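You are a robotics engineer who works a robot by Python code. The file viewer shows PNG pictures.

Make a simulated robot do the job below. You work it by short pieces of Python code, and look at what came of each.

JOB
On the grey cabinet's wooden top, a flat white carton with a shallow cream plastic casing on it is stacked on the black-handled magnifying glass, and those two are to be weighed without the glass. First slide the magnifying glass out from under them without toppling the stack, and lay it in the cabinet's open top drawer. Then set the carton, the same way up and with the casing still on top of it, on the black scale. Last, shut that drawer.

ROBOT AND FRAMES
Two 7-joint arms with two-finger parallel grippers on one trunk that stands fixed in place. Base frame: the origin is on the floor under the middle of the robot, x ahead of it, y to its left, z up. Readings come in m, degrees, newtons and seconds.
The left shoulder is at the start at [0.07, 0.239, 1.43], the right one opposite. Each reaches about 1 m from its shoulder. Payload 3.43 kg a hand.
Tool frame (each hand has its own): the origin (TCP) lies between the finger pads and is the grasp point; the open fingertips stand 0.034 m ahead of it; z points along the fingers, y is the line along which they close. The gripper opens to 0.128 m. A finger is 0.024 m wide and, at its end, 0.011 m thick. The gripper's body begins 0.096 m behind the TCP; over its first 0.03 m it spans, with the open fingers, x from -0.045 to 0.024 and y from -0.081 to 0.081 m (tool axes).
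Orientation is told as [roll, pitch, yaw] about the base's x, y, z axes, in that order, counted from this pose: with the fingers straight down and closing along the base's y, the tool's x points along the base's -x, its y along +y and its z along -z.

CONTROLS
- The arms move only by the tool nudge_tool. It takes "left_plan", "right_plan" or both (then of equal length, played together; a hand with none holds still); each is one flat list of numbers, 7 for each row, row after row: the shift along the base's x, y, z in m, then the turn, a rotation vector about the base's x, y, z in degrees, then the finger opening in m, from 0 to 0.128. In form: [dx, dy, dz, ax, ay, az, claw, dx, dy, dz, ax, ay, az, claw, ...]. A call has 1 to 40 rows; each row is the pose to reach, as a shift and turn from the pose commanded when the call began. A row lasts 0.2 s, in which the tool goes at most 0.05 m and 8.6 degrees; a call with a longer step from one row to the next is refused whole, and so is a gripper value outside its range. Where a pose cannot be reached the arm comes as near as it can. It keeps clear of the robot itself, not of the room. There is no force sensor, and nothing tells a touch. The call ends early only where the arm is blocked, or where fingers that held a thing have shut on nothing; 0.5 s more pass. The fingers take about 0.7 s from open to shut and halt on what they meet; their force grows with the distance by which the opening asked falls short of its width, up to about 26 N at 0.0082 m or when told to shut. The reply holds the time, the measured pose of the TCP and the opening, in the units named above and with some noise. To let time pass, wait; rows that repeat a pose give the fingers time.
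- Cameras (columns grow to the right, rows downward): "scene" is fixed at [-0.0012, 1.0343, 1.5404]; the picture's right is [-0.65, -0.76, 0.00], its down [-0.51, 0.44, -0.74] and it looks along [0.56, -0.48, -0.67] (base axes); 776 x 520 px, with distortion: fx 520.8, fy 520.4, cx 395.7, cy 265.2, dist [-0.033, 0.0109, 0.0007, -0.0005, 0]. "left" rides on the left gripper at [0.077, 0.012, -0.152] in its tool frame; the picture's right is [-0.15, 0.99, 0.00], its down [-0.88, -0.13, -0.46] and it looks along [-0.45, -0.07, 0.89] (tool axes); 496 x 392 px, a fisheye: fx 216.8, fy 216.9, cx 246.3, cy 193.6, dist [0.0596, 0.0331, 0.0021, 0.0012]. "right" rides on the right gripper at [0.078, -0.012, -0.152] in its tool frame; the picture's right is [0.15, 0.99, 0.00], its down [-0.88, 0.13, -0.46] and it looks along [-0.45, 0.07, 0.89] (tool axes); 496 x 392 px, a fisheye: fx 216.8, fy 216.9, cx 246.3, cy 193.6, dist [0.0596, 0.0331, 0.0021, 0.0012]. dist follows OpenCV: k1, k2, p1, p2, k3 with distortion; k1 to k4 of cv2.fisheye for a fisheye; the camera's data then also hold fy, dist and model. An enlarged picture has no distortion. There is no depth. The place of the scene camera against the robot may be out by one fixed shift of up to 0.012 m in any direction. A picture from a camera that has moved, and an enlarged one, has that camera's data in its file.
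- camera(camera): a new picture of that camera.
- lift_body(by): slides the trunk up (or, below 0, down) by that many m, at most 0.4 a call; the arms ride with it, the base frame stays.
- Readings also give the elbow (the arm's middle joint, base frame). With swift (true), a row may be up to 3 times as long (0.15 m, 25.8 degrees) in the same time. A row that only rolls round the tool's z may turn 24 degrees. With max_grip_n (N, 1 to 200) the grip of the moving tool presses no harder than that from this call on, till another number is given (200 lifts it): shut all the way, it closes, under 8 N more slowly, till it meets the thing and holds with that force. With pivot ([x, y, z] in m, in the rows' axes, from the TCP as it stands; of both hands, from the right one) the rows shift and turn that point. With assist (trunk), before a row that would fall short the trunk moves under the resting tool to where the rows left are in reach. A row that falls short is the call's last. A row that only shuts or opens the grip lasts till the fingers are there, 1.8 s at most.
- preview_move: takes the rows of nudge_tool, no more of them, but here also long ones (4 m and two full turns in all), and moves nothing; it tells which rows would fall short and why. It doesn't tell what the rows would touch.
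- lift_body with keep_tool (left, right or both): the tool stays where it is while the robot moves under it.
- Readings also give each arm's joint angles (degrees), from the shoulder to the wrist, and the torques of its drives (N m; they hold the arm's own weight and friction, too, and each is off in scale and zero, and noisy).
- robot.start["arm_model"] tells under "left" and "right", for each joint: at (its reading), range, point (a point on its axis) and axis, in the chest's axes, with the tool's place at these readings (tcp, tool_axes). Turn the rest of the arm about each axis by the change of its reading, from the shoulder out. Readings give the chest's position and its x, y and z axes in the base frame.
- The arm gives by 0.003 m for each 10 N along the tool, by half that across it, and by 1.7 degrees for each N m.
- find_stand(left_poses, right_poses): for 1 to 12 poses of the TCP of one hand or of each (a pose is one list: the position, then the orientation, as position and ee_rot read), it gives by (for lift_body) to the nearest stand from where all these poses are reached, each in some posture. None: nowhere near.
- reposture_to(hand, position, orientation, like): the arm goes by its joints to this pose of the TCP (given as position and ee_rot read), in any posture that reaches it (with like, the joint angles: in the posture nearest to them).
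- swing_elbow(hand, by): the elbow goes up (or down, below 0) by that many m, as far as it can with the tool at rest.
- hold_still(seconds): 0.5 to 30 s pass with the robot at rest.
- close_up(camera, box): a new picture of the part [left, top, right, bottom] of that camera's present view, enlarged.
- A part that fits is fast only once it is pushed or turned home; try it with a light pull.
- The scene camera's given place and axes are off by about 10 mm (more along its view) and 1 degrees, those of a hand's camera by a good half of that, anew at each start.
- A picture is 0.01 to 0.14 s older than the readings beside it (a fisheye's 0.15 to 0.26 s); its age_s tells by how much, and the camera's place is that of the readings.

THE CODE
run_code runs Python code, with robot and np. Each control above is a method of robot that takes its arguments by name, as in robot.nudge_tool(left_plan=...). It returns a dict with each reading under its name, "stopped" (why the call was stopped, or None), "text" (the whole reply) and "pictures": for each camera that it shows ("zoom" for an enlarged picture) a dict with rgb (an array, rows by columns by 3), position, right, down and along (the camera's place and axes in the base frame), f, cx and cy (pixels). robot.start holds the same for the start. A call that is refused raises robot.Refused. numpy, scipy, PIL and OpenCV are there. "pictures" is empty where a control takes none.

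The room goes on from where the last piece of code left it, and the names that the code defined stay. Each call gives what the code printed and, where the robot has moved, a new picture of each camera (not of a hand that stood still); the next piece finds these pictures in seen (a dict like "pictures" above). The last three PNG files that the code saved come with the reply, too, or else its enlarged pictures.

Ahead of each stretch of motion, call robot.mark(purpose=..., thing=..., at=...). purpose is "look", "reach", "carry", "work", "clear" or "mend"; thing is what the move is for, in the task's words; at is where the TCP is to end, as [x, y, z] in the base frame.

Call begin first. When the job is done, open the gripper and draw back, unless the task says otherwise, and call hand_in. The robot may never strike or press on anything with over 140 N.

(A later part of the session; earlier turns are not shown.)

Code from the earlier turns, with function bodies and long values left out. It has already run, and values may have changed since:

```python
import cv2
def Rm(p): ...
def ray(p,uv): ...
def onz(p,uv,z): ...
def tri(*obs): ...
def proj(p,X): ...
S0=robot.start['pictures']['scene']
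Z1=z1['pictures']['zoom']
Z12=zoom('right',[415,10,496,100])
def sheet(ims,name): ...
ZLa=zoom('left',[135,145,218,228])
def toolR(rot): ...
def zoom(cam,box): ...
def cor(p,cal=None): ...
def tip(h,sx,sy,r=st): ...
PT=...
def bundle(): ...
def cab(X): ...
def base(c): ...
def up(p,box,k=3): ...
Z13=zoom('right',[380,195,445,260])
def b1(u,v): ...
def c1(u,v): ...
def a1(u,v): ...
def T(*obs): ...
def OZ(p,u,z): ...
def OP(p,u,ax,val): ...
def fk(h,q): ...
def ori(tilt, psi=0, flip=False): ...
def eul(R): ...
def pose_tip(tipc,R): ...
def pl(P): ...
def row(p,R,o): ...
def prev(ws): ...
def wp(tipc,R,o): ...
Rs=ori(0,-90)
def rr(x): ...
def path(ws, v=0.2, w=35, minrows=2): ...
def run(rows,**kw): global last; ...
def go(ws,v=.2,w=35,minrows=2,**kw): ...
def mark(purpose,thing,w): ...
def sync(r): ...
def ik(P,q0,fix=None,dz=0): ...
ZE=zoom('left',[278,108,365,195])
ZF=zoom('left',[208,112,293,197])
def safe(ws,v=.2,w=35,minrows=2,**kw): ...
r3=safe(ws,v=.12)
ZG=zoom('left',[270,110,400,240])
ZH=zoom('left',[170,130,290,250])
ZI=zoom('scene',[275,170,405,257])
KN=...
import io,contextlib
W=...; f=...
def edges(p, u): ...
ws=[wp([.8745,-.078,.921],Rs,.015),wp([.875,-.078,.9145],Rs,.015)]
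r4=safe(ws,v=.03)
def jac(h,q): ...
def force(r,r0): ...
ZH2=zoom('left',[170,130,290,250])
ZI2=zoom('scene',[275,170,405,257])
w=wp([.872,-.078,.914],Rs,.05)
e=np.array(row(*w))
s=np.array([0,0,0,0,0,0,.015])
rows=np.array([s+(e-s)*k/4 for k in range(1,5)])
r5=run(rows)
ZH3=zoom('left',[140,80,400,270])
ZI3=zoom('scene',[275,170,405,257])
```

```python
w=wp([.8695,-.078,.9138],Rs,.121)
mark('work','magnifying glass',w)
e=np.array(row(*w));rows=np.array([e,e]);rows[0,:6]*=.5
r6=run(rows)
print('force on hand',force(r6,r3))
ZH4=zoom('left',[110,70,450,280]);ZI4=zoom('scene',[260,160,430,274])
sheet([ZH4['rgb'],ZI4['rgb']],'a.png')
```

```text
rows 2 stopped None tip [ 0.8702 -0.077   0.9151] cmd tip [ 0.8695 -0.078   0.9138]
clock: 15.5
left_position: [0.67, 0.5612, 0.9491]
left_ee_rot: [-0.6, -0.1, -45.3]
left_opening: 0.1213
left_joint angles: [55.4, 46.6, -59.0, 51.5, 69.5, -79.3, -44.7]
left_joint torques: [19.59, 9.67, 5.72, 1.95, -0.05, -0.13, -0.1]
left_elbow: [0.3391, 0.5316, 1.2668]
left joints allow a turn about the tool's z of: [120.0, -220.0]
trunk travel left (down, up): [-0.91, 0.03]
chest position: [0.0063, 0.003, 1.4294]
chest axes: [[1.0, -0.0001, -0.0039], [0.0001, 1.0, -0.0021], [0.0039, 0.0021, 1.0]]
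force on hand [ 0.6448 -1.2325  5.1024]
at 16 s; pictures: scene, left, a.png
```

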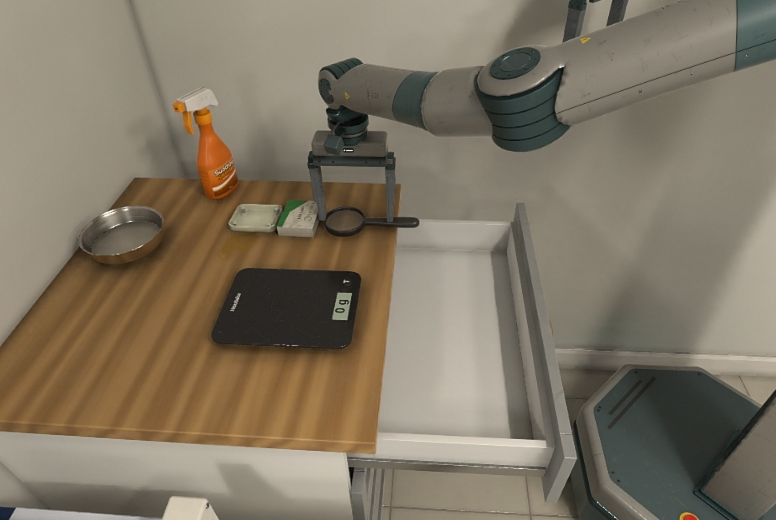

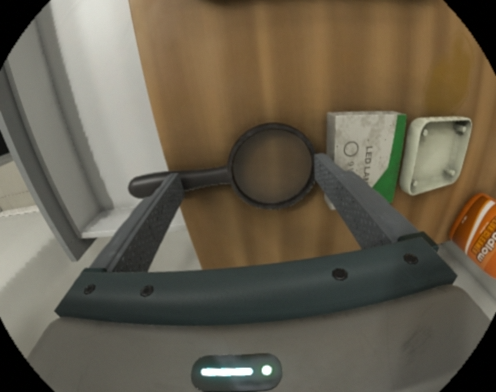

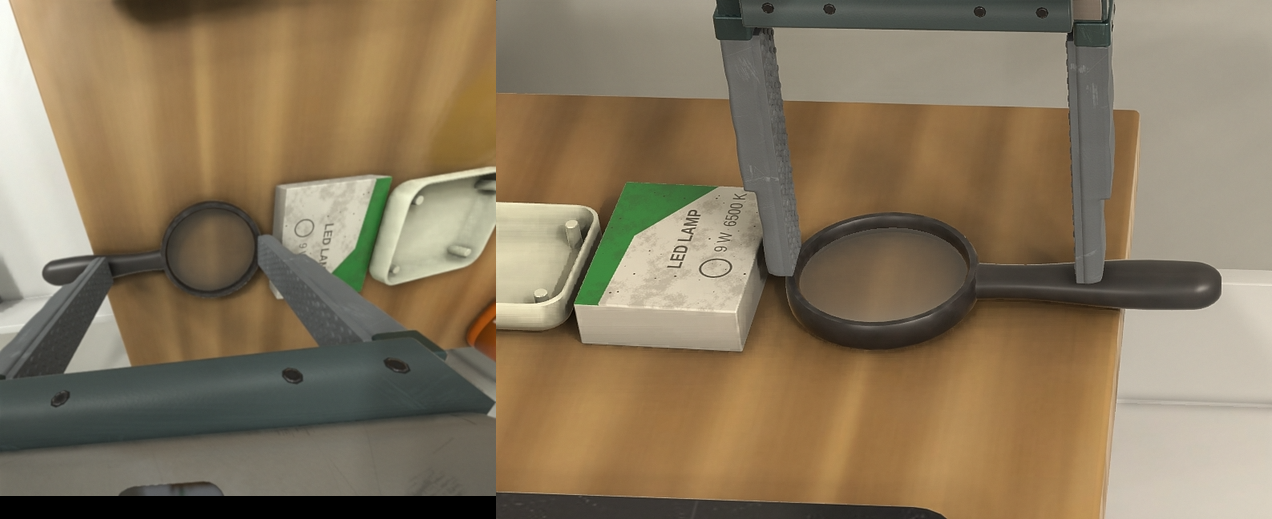

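```python
ZJ=zoom('scene',[215,175,345,262]);ZK=zoom('left',[385,105,485,205]);ZL=zoom('left',[312,100,427,215]);ZM=zoom('scene',[305,175,435,262]);ZN=zoom('right',[375,205,460,290])
sheet([ZJ['rgb']],'a.png');sheet([ZK['rgb'],ZL['rgb']],'b.png');sheet([ZM['rgb'],ZN['rgb']],'c.png')
```

```text
at 16 s; pictures: a.png, b.png, c.png
```

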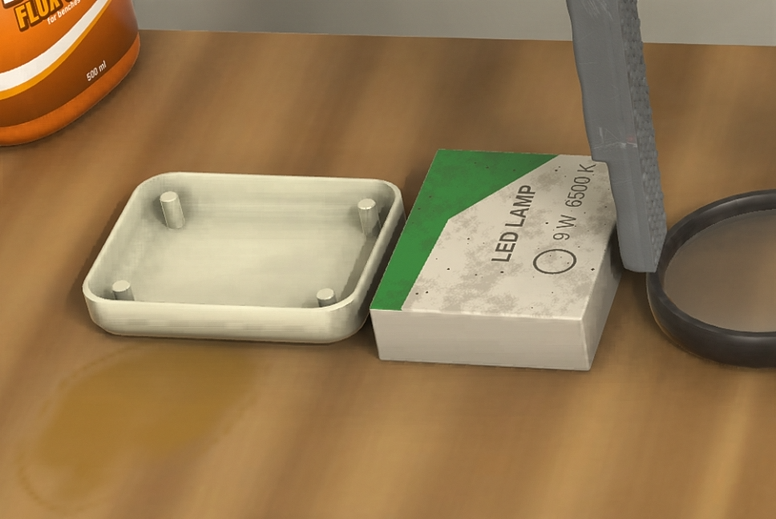

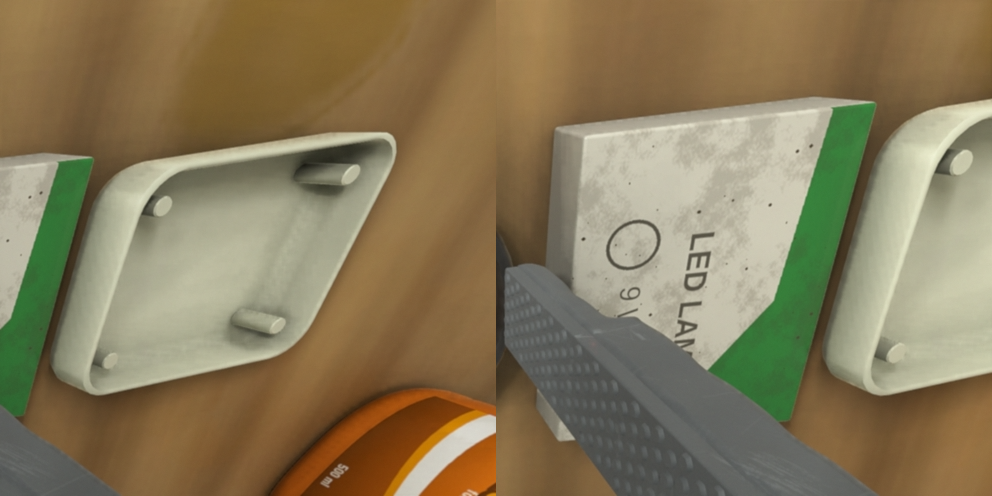

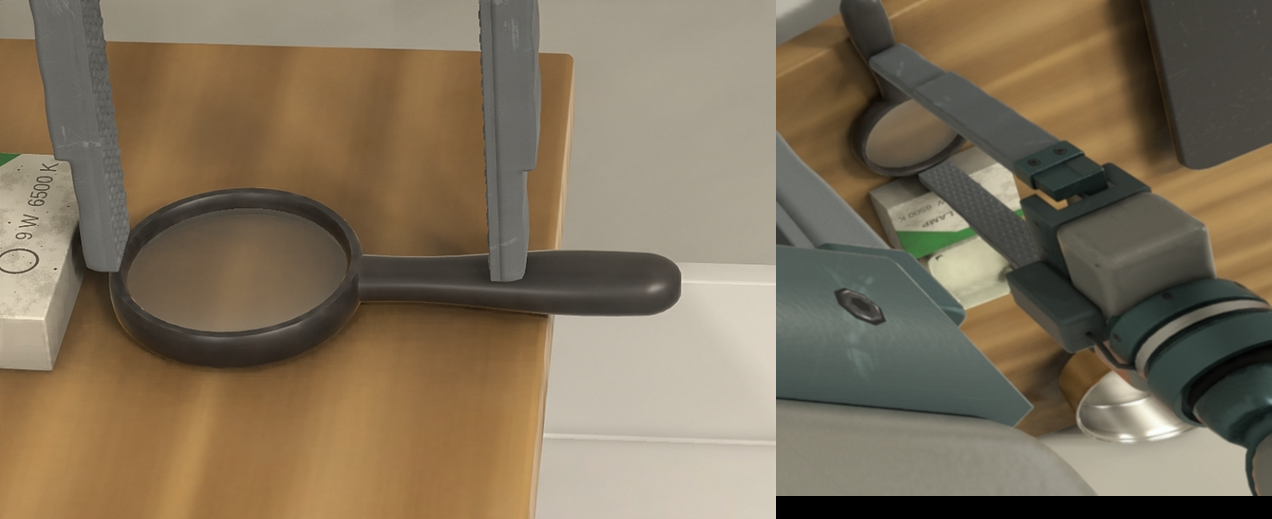

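```python
ps=[T((ZJ,a),(ZK,b)) for a,b in [((169,196),(277,325)),((367,204),(110,361)),((325,293),(163,206)),((121,285),(351,175))]]
for p in ps: print(p)
print([OZ(ZJ,a,.9135) for a in [(169,196),(367,204),(325,293),(121,285)]])
for a,b in [((581,319),(86,138)),((370,309),(381,103)),((439,149),(296,421)),((589,370),(59,127))]: print('carton',T((ZJ,a),(ZL,b)))
print('ring',[OZ(ZM,a,.906) for a in [(110,285),(362,270),(680,284)]])
for tilt,u in [(45,1.05),(50,1.05),(50,1.06),(52,1.055)]:
    ws=[wp([.868,-.078,.945],Rs,.121),wp([.95,-.078,.975],ori(tilt/2,-40),.11),wp([u-.015,-.078,.955],ori(tilt),.105),wp([u,-.078,.911],ori(tilt),.105)]
    print(tilt,u,robot.preview_move(left_plan=[float(x) for x in path(ws).ravel()])['text'])
```

```text
(array([ 1.1049, -0.1062,  0.9111]), [0.0002, 0.0002])
(array([ 1.0389, -0.1058,  0.9158]), [0.0053, 0.0053])
(array([ 1.0403, -0.0533,  0.917 ]), [0.0047, 0.0047])
(array([ 1.1066, -0.0558,  0.9114]), [0.0001, 0.0001])
[array([ 1.1036, -0.1032,  0.9135]), array([ 1.035 , -0.1019,  0.9135]), array([ 1.0373, -0.0523,  0.9135]), array([ 1.1055, -0.0533,  0.9135])]
carton (array([ 0.9494, -0.0352,  0.9197]), [0.0005, 0.0005])
carton (array([ 1.0184, -0.0371,  0.92  ]), [0.0008, 0.0008])
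carton (array([ 1.0146, -0.1247,  0.9216]), [0.0008, 0.0008])
carton (array([ 0.9494, -0.0346,  0.8993]), [0.0008, 0.0008])
ring [array([ 0.9349, -0.0712,  0.906 ]), array([ 0.8525, -0.0834,  0.906 ]), array([ 0.747 , -0.0809,  0.906 ])]
45 1.05 every row is in reach
50 1.05 every row is in reach
50 1.06 every row is in reach
52 1.055 every row is in reach
at 16 s; pictures: scene
```

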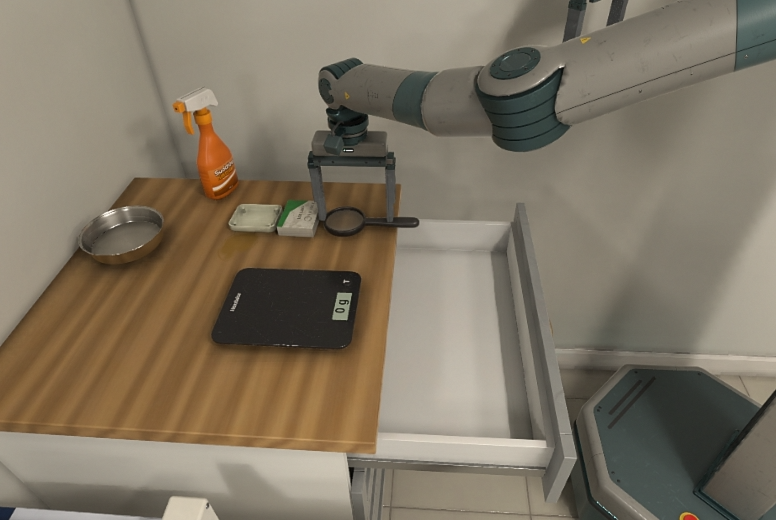

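```python
print([T((ZJ,a),(ZL,b)) for a,b in [((367,204),(401,353)),((325,293),(465,161))]])
Rc=ori(50,-1)
ws=[wp([.868,-.078,.935],Rs,.121),wp([.90,-.078,.96],ori(10,-70),.118),wp([.97,-.078,.965],ori(33,-28),.11),wp([1.048,-.078,.935],Rc,.105)]
mark('mend','cream plastic casing',ws[-1])
r7=safe(ws,v=.12,w=38)
ZO=zoom('left',[160,90,340,260]);ZP=zoom('scene',[215,175,345,262])
sheet([ZO['rgb'],ZP['rgb']],'a.png')
```

```text
[(array([ 1.0388, -0.1056,  0.916 ]), [0.0053, 0.0053]), (array([ 1.0401, -0.053 ,  0.9171]), [0.0046, 0.0046])]
rows 19 stopped None tip [ 1.0475 -0.0767  0.9342] cmd tip [ 1.048 -0.078  0.935]
clock: 19.9
left_position: [0.7761, 0.6685, 0.9561]
left_ee_rot: [-0.2, -50.0, 44.0]
left_opening: 0.1064
left_joint angles: [43.0, 41.2, -42.4, 50.9, 10.9, -46.7, 65.8]
left_joint torques: [23.41, 11.91, 6.54, 4.18, -0.61, 0.35, -0.08]
left_elbow: [0.3154, 0.506, 1.2001]
left joints allow a turn about the tool's z of: [290.0, -300.0]
trunk travel left (down, up): [-0.91, 0.03]
chest position: [0.0049, 0.0036, 1.4303]
chest axes: [[1.0, 0.0, -0.0041], [0.0, 1.0, -0.0024], [0.0041, 0.0024, 1.0]]
at 20 s; pictures: scene, left, a.png
```

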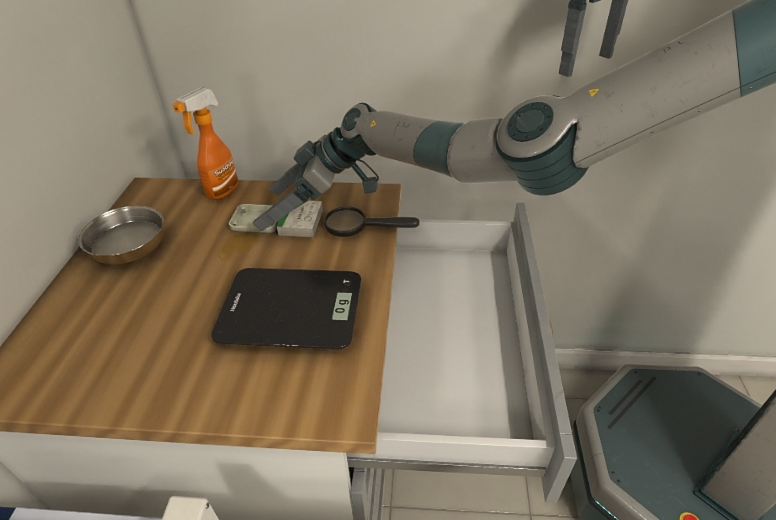

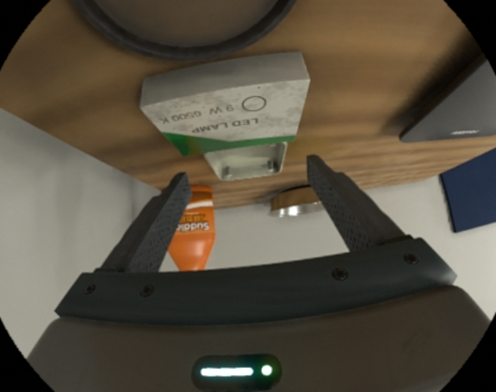

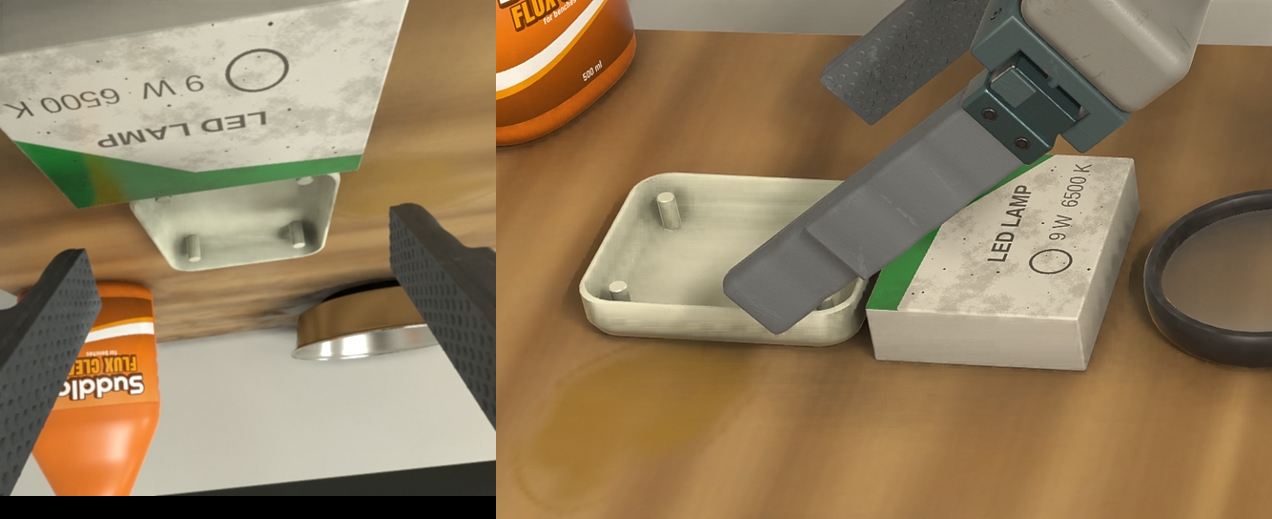

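```python
print([T((ZP,a),(ZO,b)) for a,b in [((170,197),(194,259)),((122,286),(297,245)),((370,309),(359,168))]])
print('carton top',[OZ(ZP,a,.92) for a in [(370,309),(581,319),(637,158)]],OZ(ZJ,(439,149),.92))
w=wp([1.062,-.0785,.912],Rc,.10)
mark('mend','cream plastic casing',w)
rows=path([w],v=.06);g=rows[-1].copy();g[6]=0
r8=run(np.vstack([rows,g]),max_grip_n=8)
ZO2=zoom('left',[160,90,340,260]);ZP2=zoom('scene',[215,175,345,262])
sheet([ZO2['rgb'],ZP2['rgb']],'a.png')
```

```text
[(array([ 1.1025, -0.1012,  0.9151]), [0.0004, 0.0004]), (array([ 1.1049, -0.0524,  0.9144]), [0.0005, 0.0005]), (array([ 1.017 , -0.0344,  0.9221]), [0.0005, 0.0005])]
carton top [array([ 1.0176, -0.0364,  0.92  ]), array([ 0.9487, -0.0345,  0.92  ]), array([ 0.9457, -0.1239,  0.92  ])] [ 1.0145 -0.126   0.92  ]
rows 6 stopped None tip [ 1.0624 -0.0793  0.9111] cmd tip [ 1.062  -0.0785  0.912 ]
clock: 24.5
left_position: [0.7885, 0.6772, 0.933]
left_ee_rot: [-0.1, -49.9, 43.9]
left_opening: 0.0741
left_joint angles: [45.8, 37.2, -42.7, 39.3, 10.2, -39.4, 63.7]
left_joint torques: [24.05, 12.53, 5.33, 4.08, -0.58, 0.22, -0.11]
left_elbow: [0.3403, 0.4782, 1.2001]
left joints allow a turn about the tool's z of: [280.0, -310.0]
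trunk travel left (down, up): [-0.91, 0.03]
chest position: [0.0052, 0.0036, 1.4303]
chest axes: [[1.0, 0.0, -0.0043], [0.0, 1.0, -0.0024], [0.0043, 0.0024, 1.0]]
at 24 s; pictures: scene, left, a.png
```

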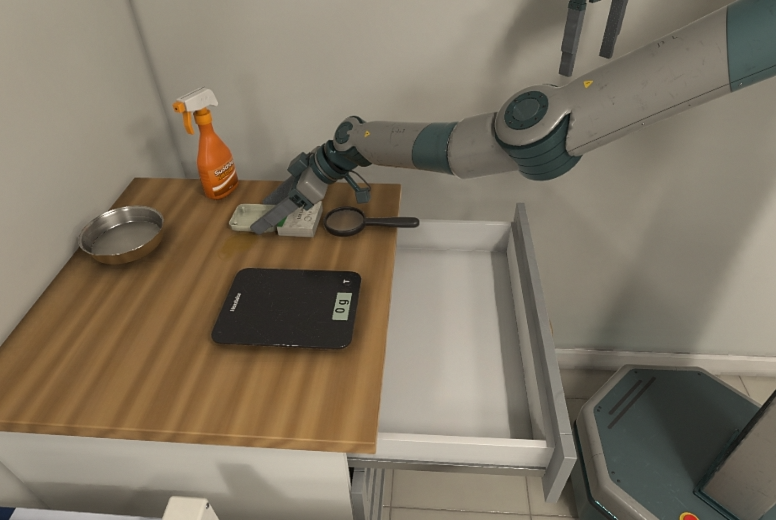

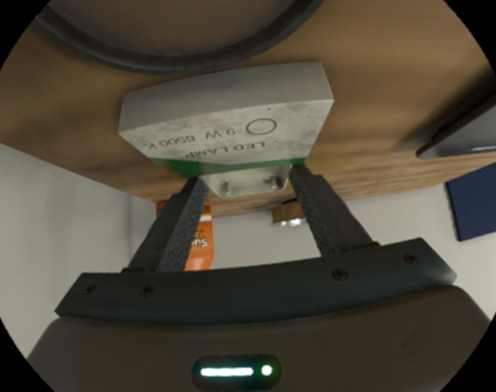

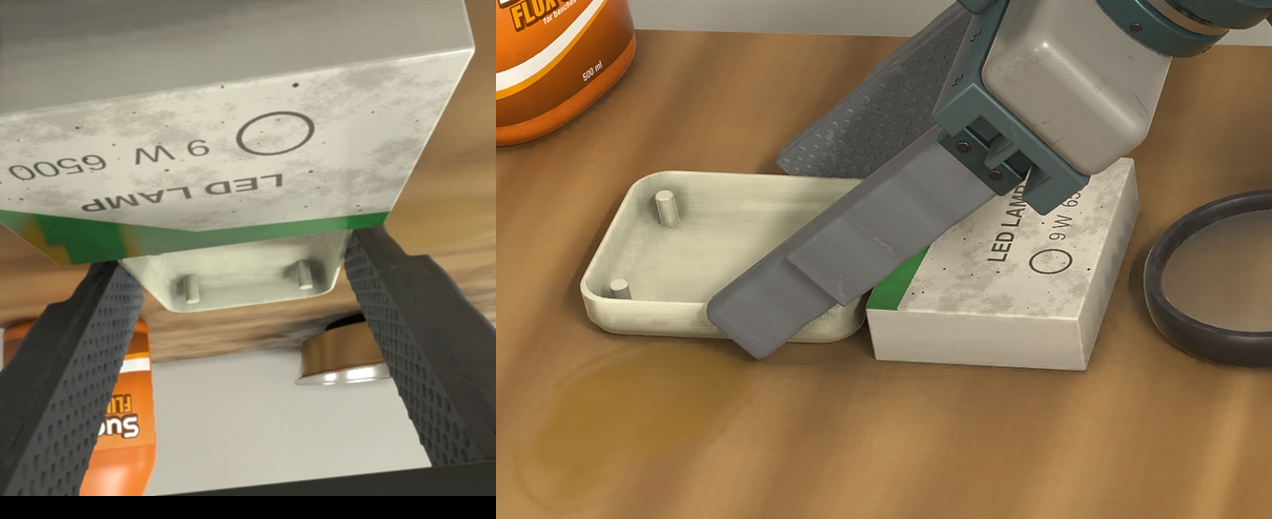

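```python
Rc2=ori(50,-1.7)
ws=[wp([1.061,-.0785,.935],Rc,0),wp([1.045,-.079,.947],Rc,0),wp([.985,-.08,.946],Rc2,0),wp([.974,-.08,.939],Rc2,0),wp([.974,-.08,.933],Rc2,0)]
mark('mend','cream plastic casing',ws[-1])
r9=safe(ws,v=.08)
ZO3=zoom('left',[160,90,340,260]);ZP3=zoom('scene',[235,175,365,262])
sheet([ZO3['rgb'],ZP3['rgb']],'a.png')
```

```text
rows 10 stopped None tip [ 0.9742 -0.0784  0.9317] cmd tip [ 0.974 -0.08   0.933]
clock: 27.0
left_position: [0.7254, 0.6156, 0.9536]
left_ee_rot: [0.1, -49.9, 43.3]
left_opening: 0.0741
left_joint angles: [33.9, 46.5, -42.5, 72.3, 7.6, -58.2, 75.1]
left_joint torques: [19.71, 14.3, 8.3, 4.04, -0.6, 0.14, -0.09]
left_elbow: [0.263, 0.535, 1.1865]
left joints allow a turn about the tool's z of: [300.0, -210.0]
trunk travel left (down, up): [-0.91, 0.03]
chest position: [0.0055, 0.004, 1.4303]
chest axes: [[1.0, 0.0, -0.0039], [0.0, 1.0, -0.0023], [0.0039, 0.0023, 1.0]]
at 27 s; pictures: scene, left, a.png
```

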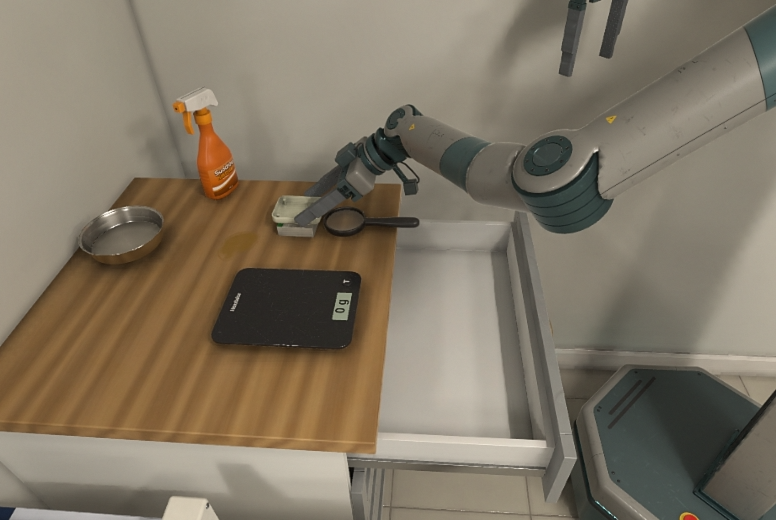

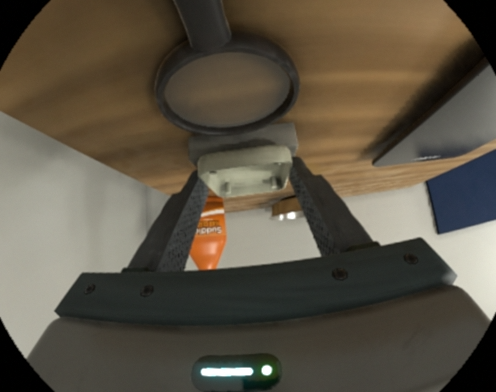

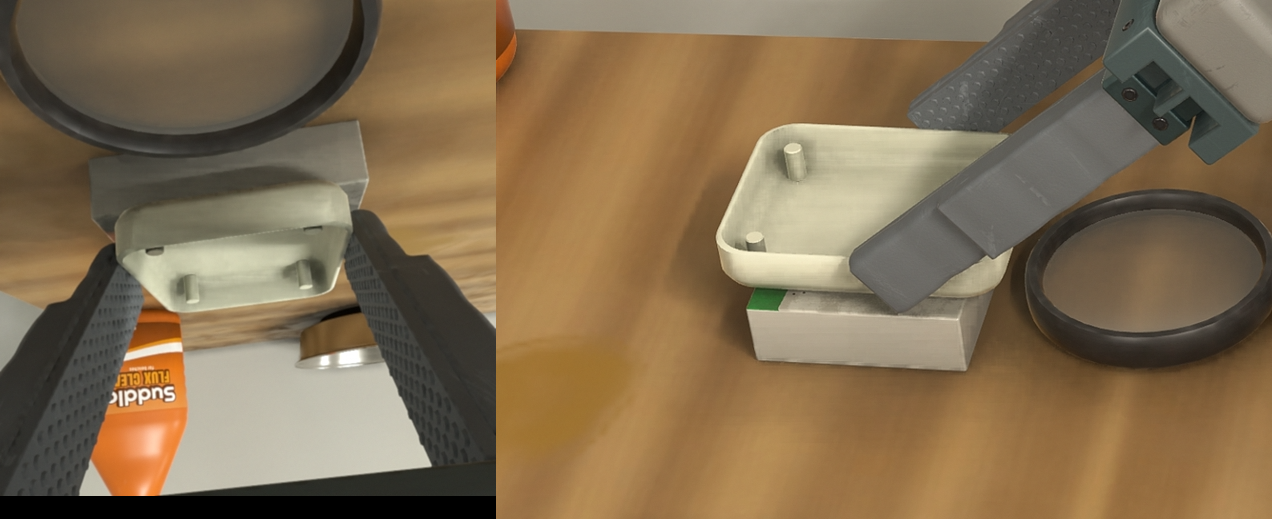

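```python
Rg=ori(0,0)
w0=wp([.974,-.08,.933],Rc2,.10)
mark('clear','cream plastic casing',w0)
run([row(*w0)])
ws=[wp([.955,-.08,.955],ori(47,-1.5),.10),wp([.89,-.079,.965],ori(28),.075),wp([.832,-.0785,.945],ori(4),.05),wp([.825,-.0785,.925],Rg,.05)]
mark('reach','magnifying glass',wp([.825,-.0785,.902],Rg,.05))
r10=safe(ws,v=.13)
ZO4=zoom('left',[160,80,340,260]);ZP4=zoom('scene',[260,160,430,274])
sheet([ZO4['rgb'],ZP4['rgb']],'a.png')
for u in [.815,.825,.835]: print(u,edges(ZO4,u)[1:],edges(ZM,u)[1:])
```

```text
rows 1 stopped None tip [ 0.9747 -0.0784  0.9318] cmd tip [ 0.974 -0.08   0.933]
clock: 28.2
left_position: [0.7259, 0.6159, 0.9538]
left_ee_rot: [0.1, -49.7, 43.5]
left_opening: 0.1
left_joint angles: [34.0, 46.5, -42.5, 72.2, 7.7, -58.2, 75.0]
left_joint torques: [20.31, 14.2, 7.91, 4.22, -0.63, 0.11, -0.15]
left_elbow: [0.2647, 0.5361, 1.1876]
left joints allow a turn about the tool's z of: [300.0, -210.0]
trunk travel left (down, up): [-0.91, 0.03]
chest position: [0.0055, 0.004, 1.4303]
chest axes: [[1.0, 0.0, -0.0039], [0.0, 1.0, -0.0024], [0.0039, 0.0024, 1.0]]
rows 11 stopped None tip [ 0.8242 -0.0787  0.9234] cmd tip [ 0.825  -0.0785  0.925 ]
clock: 31.0
left_position: [0.6385, 0.5273, 0.9574]
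left_ee_rot: [-0.1, 0.3, 44.8]
left_opening: 0.0644
left_joint angles: [42.0, 46.4, -37.2, 67.7, 56.4, -89.7, 51.2]
left_joint torques: [21.47, 13.29, 7.57, 4.31, 0.08, -0.06, -0.04]
left_elbow: [0.2964, 0.5354, 1.2201]
left joints allow a turn about the tool's z of: [230.0, -180.0]
trunk travel left (down, up): [-0.91, 0.03]
chest position: [0.0059, 0.003, 1.4308]
chest axes: [[1.0, 0.0, -0.004], [0.0, 1.0, -0.0023], [0.004, 0.0023, 1.0]]
0.815 (np.float64(-0.0849), np.float64(-0.0663)) (np.float64(-0.0931), np.float64(-0.0665))
0.825 (np.float64(-0.084), np.float64(-0.0671)) (np.float64(-0.09190000000000001), np.float64(-0.0679))
0.835 (np.float64(-0.08360000000000001), np.float64(-0.0673)) (np.float64(-0.09090000000000001), np.float64(-0.06820000000000001))
at 31 s; pictures: scene, left, a.png
```

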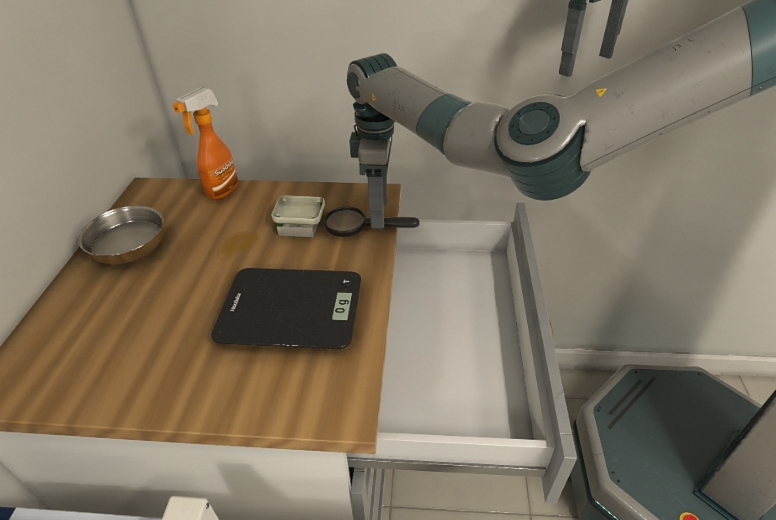

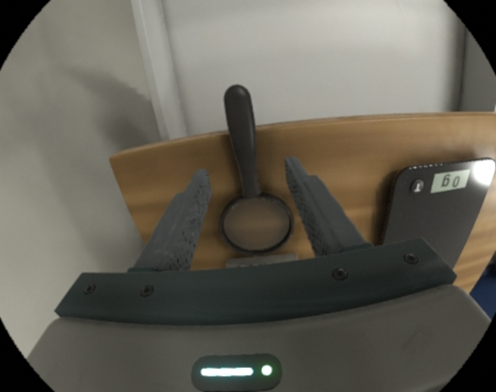

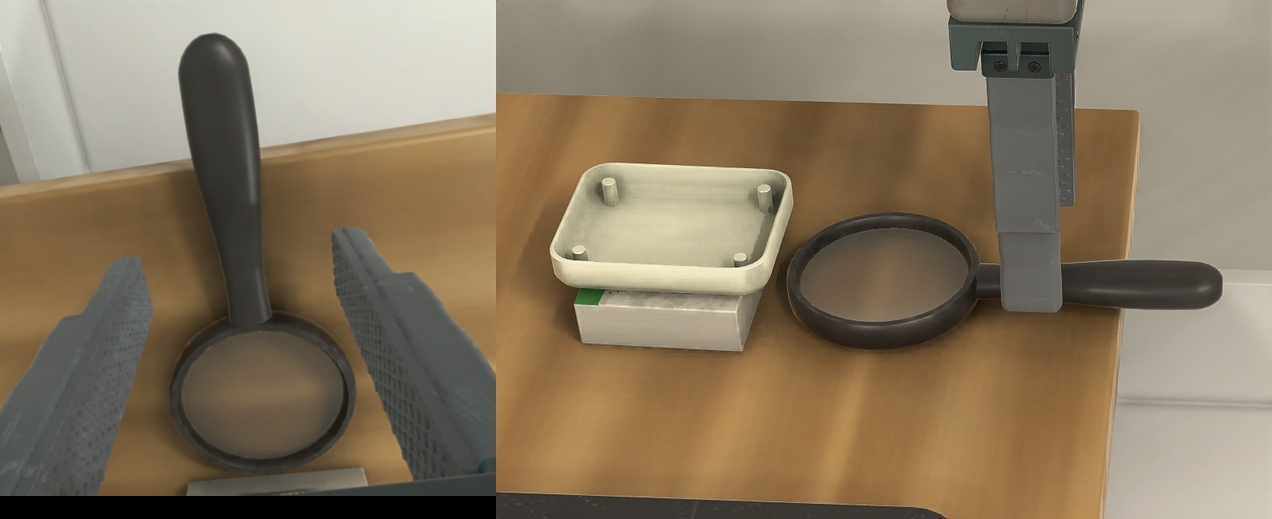

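```python
w=wp([.83,-.077,.9028],Rg,.04)
mark('reach','magnifying glass',w)
rows=path([w],v=.07);g=rows[-1].copy();g[6]=0
r11=run(np.vstack([rows,g]),max_grip_n=22)
print(force(r11,r10))
ZP5=zoom('scene',[260,160,430,274]);ZQ=zoom('scene',[400,200,560,307]);ZQ2=zoom('left',[120,0,300,150])
sheet([ZP5['rgb']],'a.png');sheet([ZQ['rgb'],ZQ2['rgb']],'b.png')
print('floor',OP(S0,(450,249),1,-.178),OP(ZLa,(96,272),1,-.178),OP(ZLa,(400,447),1,-.178),OP(Z12,(270,470),1,.3355), OP(Z12,(259,354),1,.3355))
```

```text
rows 5 stopped None tip [ 0.8305 -0.0773  0.901 ] cmd tip [ 0.83   -0.077   0.9028]
clock: 33.3
left_position: [0.6419, 0.5328, 0.935]
left_ee_rot: [-0.2, 0.3, 44.8]
left_opening: 0.0179
left_joint angles: [41.7, 45.0, -37.5, 63.6, 55.7, -87.0, 48.9]
left_joint torques: [22.41, 13.25, 7.45, 4.04, 0.19, -0.27, -0.12]
left_elbow: [0.3006, 0.5268, 1.2111]
left joints allow a turn about the tool's z of: [220.0, -180.0]
trunk travel left (down, up): [-0.91, 0.03]
chest position: [0.006, 0.0032, 1.4307]
chest axes: [[1.0, 0.0, -0.0041], [0.0, 1.0, -0.0024], [0.0041, 0.0024, 1.0]]
[-0.0023  0.1379 -0.8816]
floor [ 0.6759 -0.178   0.7589] [ 0.5476 -0.178   0.7546] [ 0.7293 -0.178   0.7541] [0.7471 0.3355 0.7577] [0.5763 0.3355 0.7561]
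at 33 s; pictures: scene, left, a.png, b.png
```

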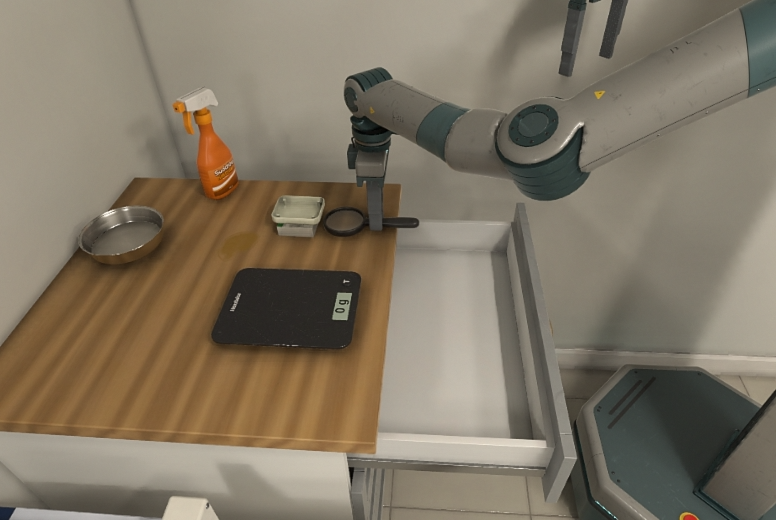

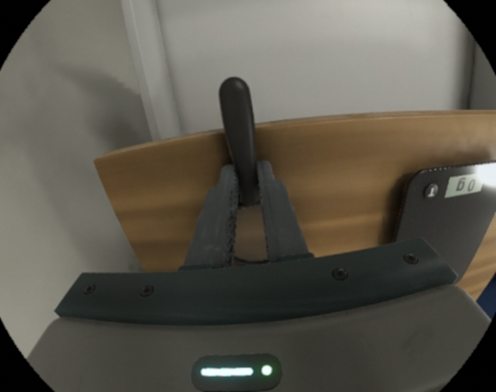

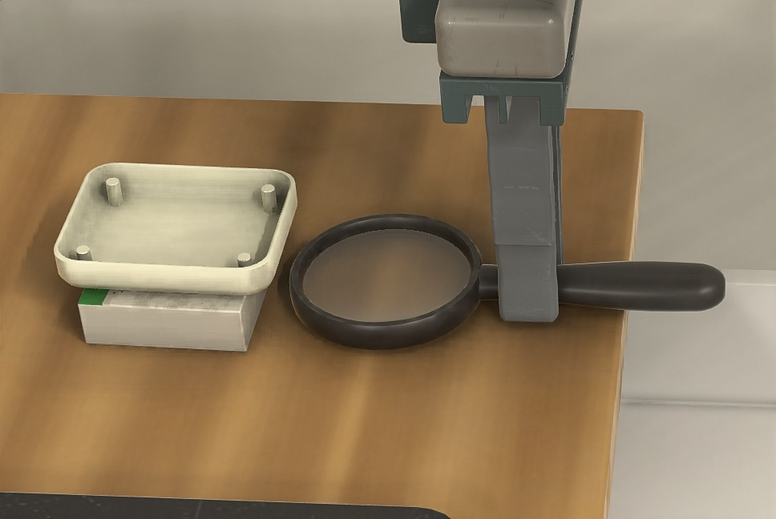

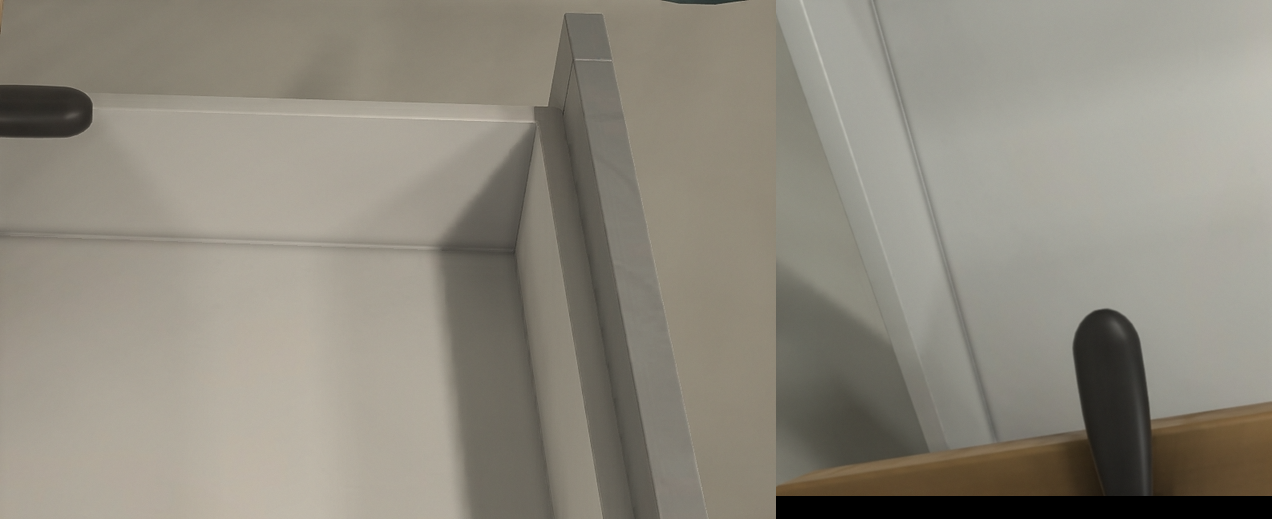

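```python
def line_u(*obs):
    A=[];b=[]
    for p,u in obs:
        o,d=ray(cor(p),u);o=cab(o);d=cab(d);n=np.array([d[2],-d[1]]);n/=np.linalg.norm(n);A.append(n);b.append(n@o[1:])
    return np.linalg.lstsq(np.array(A),b,rcond=None)[0]
print('floor seam',line_u((ZQ,(250,244)),(ZQ2,(155,200))),'side top',line_u((ZQ,(300,115)),(ZQ2,(87,200))))
ws=[wp([.805,-.077,.912],Rg,0),wp([.73,-.055,.925],Rg,0),wp([.668,-.02,.915],Rg,0),wp([.657,-.003,.86],Rg,0),wp([.657,0,.775],Rg,0)]
mark('carry','magnifying glass',wp([.657,0,.758],Rg,0))
r12=safe(ws,v=.13)
ZR=zoom('scene',[385,220,545,327]);ZR2=zoom('right',[320,90,430,200])
sheet([ZR['rgb'],ZR2['rgb']],'a.png')
```

```text
floor seam [-0.1687  0.7634] side top [-0.1744  0.8356]
rows 15 stopped None tip [0.6569 0.0015 0.7734] cmd tip [ 0.657 -0.     0.775]
clock: 36.8
left_position: [0.4636, 0.4658, 0.8074]
left_ee_rot: [-0.1, 0.4, 44.8]
left_opening: 0.0179
left_joint angles: [13.1, 51.7, -37.3, 89.9, 51.2, -73.4, 67.7]
left_joint torques: [12.95, 16.28, 7.49, 4.6, -0.12, -0.01, -0.09]
left_elbow: [0.157, 0.5665, 1.1624]
left joints allow a turn about the tool's z of: [250.0, -190.0]
trunk travel left (down, up): [-0.91, 0.03]
chest position: [0.0062, 0.0034, 1.4292]
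chest axes: [[1.0, 0.0, -0.0035], [0.0, 1.0, -0.0024], [0.0035, 0.0024, 1.0]]
at 37 s; pictures: scene, left, a.png
```

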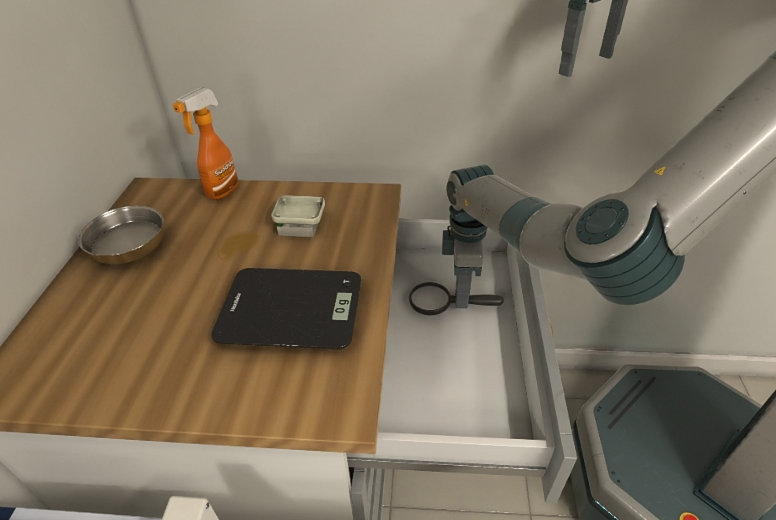

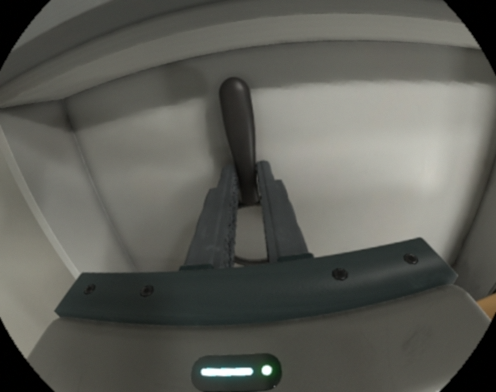

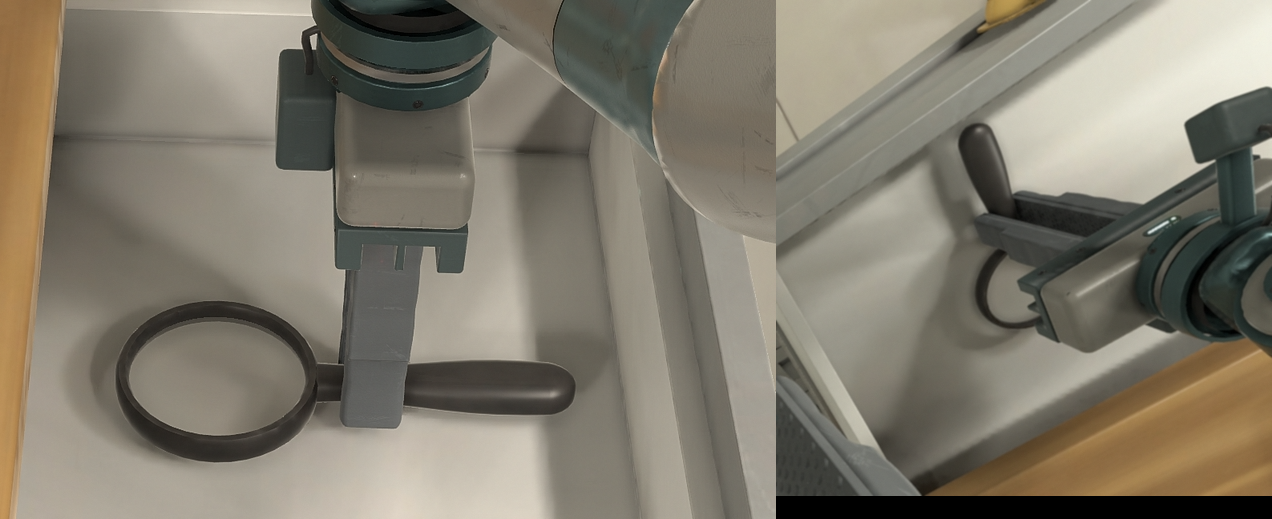

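```python
ZS=zoom('left',[25,60,115,150]);ZS2=zoom('left',[200,10,330,100])
sheet([ZS['rgb'],ZS2['rgb'],up(ZQ,[440,170,600,330],3)],'a.png')
Ln=seen['left'];Ln['cam']='left'
print(T((ZQ,(515,252)),(Ln,(66,99))), OP(ZQ,(535,122),1,-.176),OP(ZQ,(515,252),1,-.176))
```

```text
(array([ 0.557 , -0.1341,  0.7932]), [0.0005, 0.0005]) [ 0.549  -0.176   0.8344] [ 0.5478 -0.176   0.7576]
at 37 s; pictures: a.png
```

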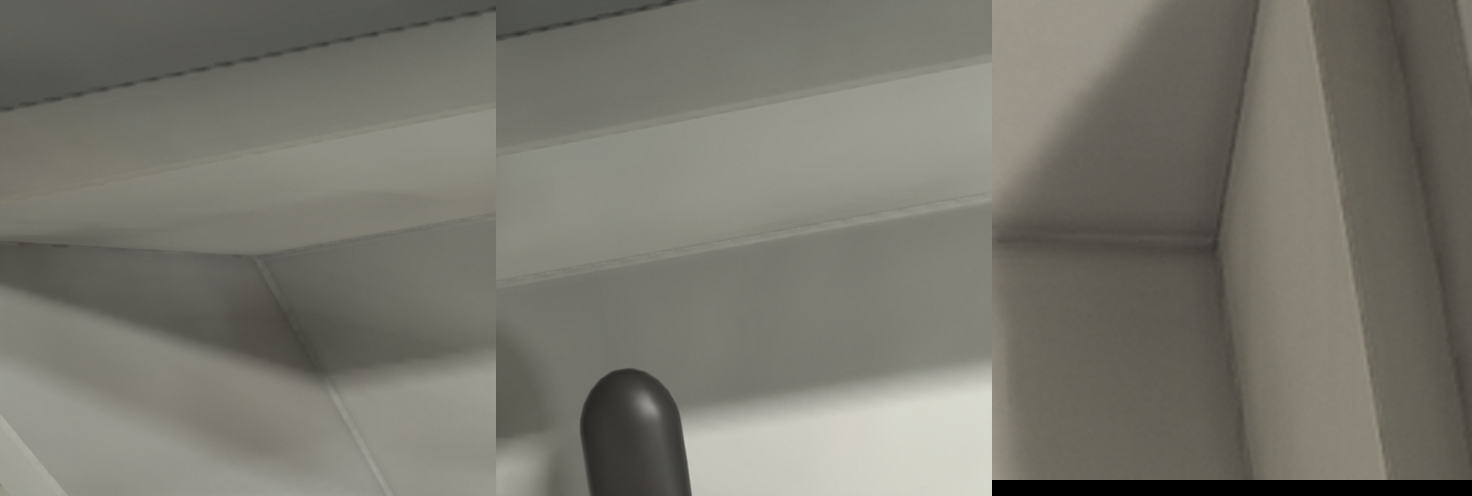

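```python
print(OP(ZS,(258,257),1,-.176))
w=wp([.657,0,.761],Rg,0)
mark('carry','magnifying glass',w)
r13=safe([w],v=.04)
print(force(r13,r12))
ZR=zoom('scene',[385,220,545,327]);ZR2=zoom('right',[320,90,430,200])
sheet([ZR['rgb'],ZR2['rgb']],'a.png')
```

```text
[ 0.5489 -0.176   0.7531]
rows 4 stopped None tip [ 0.6568 -0.0001  0.7626] cmd tip [ 0.657 -0.     0.761]
clock: 37.8
left_position: [0.4645, 0.4644, 0.7966]
left_ee_rot: [-0.1, 0.1, 44.8]
left_opening: 0.0179
left_joint angles: [13.1, 50.7, -37.6, 88.1, 50.5, -72.3, 67.0]
left_joint torques: [12.49, 15.26, 7.12, 3.54, 0.22, -0.19, -0.13]
left_elbow: [0.159, 0.5602, 1.1582]
left joints allow a turn about the tool's z of: [250.0, -210.0]
trunk travel left (down, up): [-0.91, 0.03]
chest position: [0.006, 0.0032, 1.4293]
chest axes: [[1.0, 0.0, -0.0033], [0.0, 1.0, -0.0023], [0.0033, 0.0023, 1.0]]
[-0.8937  0.7946  3.7162]
at 38 s; pictures: scene, left, a.png
```

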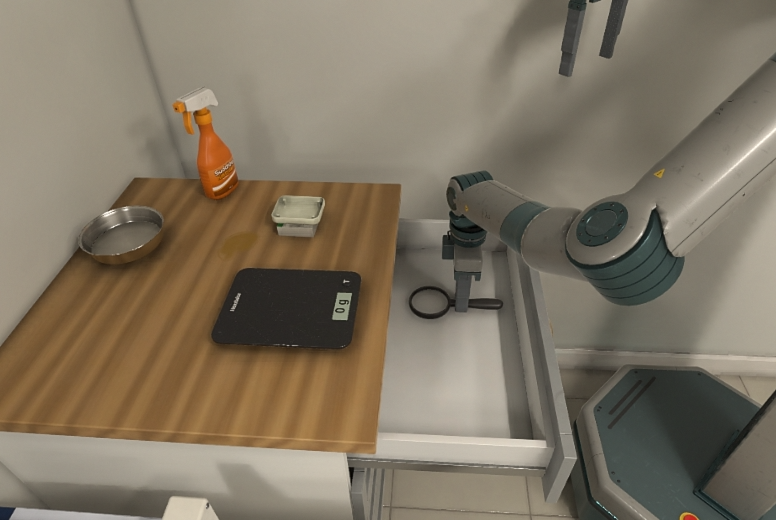

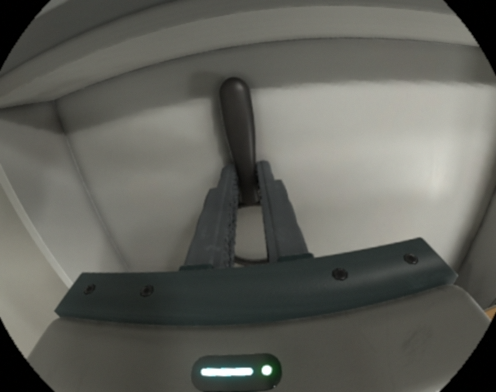

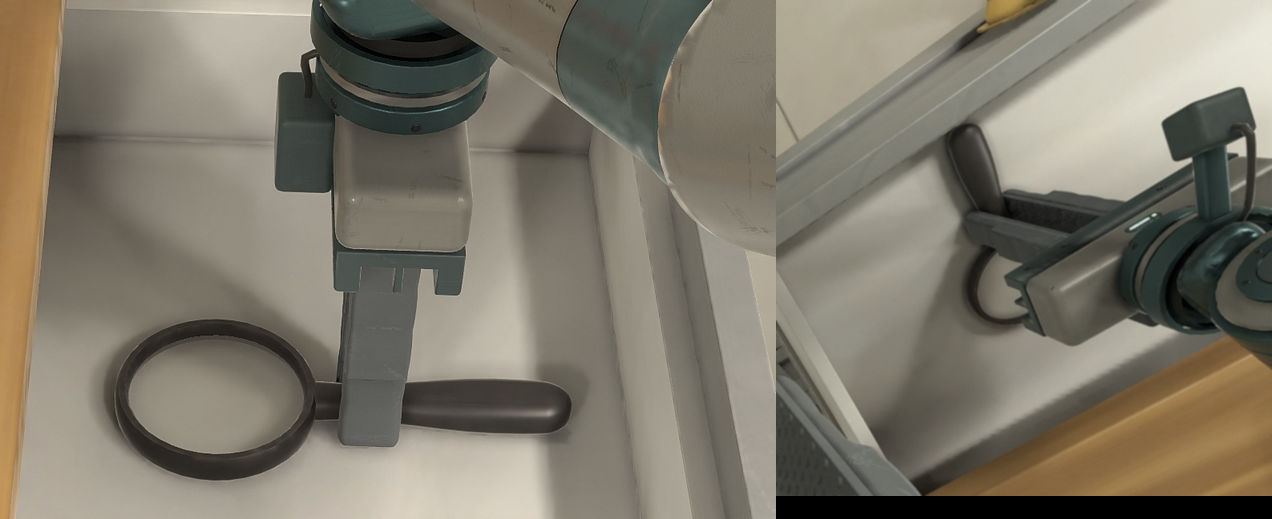

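```python
w0=wp([.657,0,.7625],Rg,.05)
mark('clear','magnifying glass',w0)
run([row(*w0)])
Rk=ori(25,-1.7)
ws=[wp([.66,-.002,.86],ori(2),.08),wp([.70,-.015,.945],ori(8),.11),wp([.83,-.055,.985],ori(19,-1),.12),wp([.945,-.079,.975],Rk,.12),wp([.975,-.0805,.935],Rk,.12)]
mark('reach','white carton',wp([.985,-.0805,.9075],Rk,.12))
r14=safe(ws,v=.2)
ZT=zoom('left',[160,90,340,260]);ZT2=zoom('scene',[235,175,365,262])
sheet([ZT['rgb'],ZT2['rgb']],'a.png')
```

```text
rows 1 stopped None tip [0.6559 0.0003 0.7634] cmd tip [ 0.657  -0.      0.7625]
clock: 38.7
left_position: [0.4636, 0.4641, 0.7974]
left_ee_rot: [-0.1, 0.2, 44.8]
left_opening: 0.0499
left_joint angles: [13.1, 50.8, -37.6, 88.2, 50.5, -72.4, 67.1]
left_joint torques: [12.58, 15.48, 7.47, 3.92, 0.21, -0.12, -0.12]
left_elbow: [0.159, 0.5602, 1.1582]
left joints allow a turn about the tool's z of: [250.0, -210.0]
trunk travel left (down, up): [-0.91, 0.03]
chest position: [0.006, 0.0033, 1.4292]
chest axes: [[1.0, 0.0, -0.0033], [0.0, 1.0, -0.0023], [0.0033, 0.0023, 1.0]]
rows 15 stopped None tip [ 0.9759 -0.0806  0.9338] cmd tip [ 0.975  -0.0805  0.935 ]
clock: 42.3
left_position: [0.7367, 0.6232, 0.9646]
left_ee_rot: [0.2, -24.9, 43.2]
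left_opening: 0.1178
left_joint angles: [47.0, 43.0, -39.2, 54.1, 37.6, -67.7, 46.0]
left_joint torques: [23.88, 12.06, 7.02, 4.44, -0.32, 0.39, -0.06]
left_elbow: [0.3249, 0.5171, 1.2265]
left joints allow a turn about the tool's z of: [230.0, -180.0]
trunk travel left (down, up): [-0.91, 0.03]
chest position: [0.0058, 0.0035, 1.4299]
chest axes: [[1.0, 0.0, -0.0042], [0.0, 1.0, -0.0024], [0.0042, 0.0024, 1.0]]
at 42 s; pictures: scene, left, a.png
```

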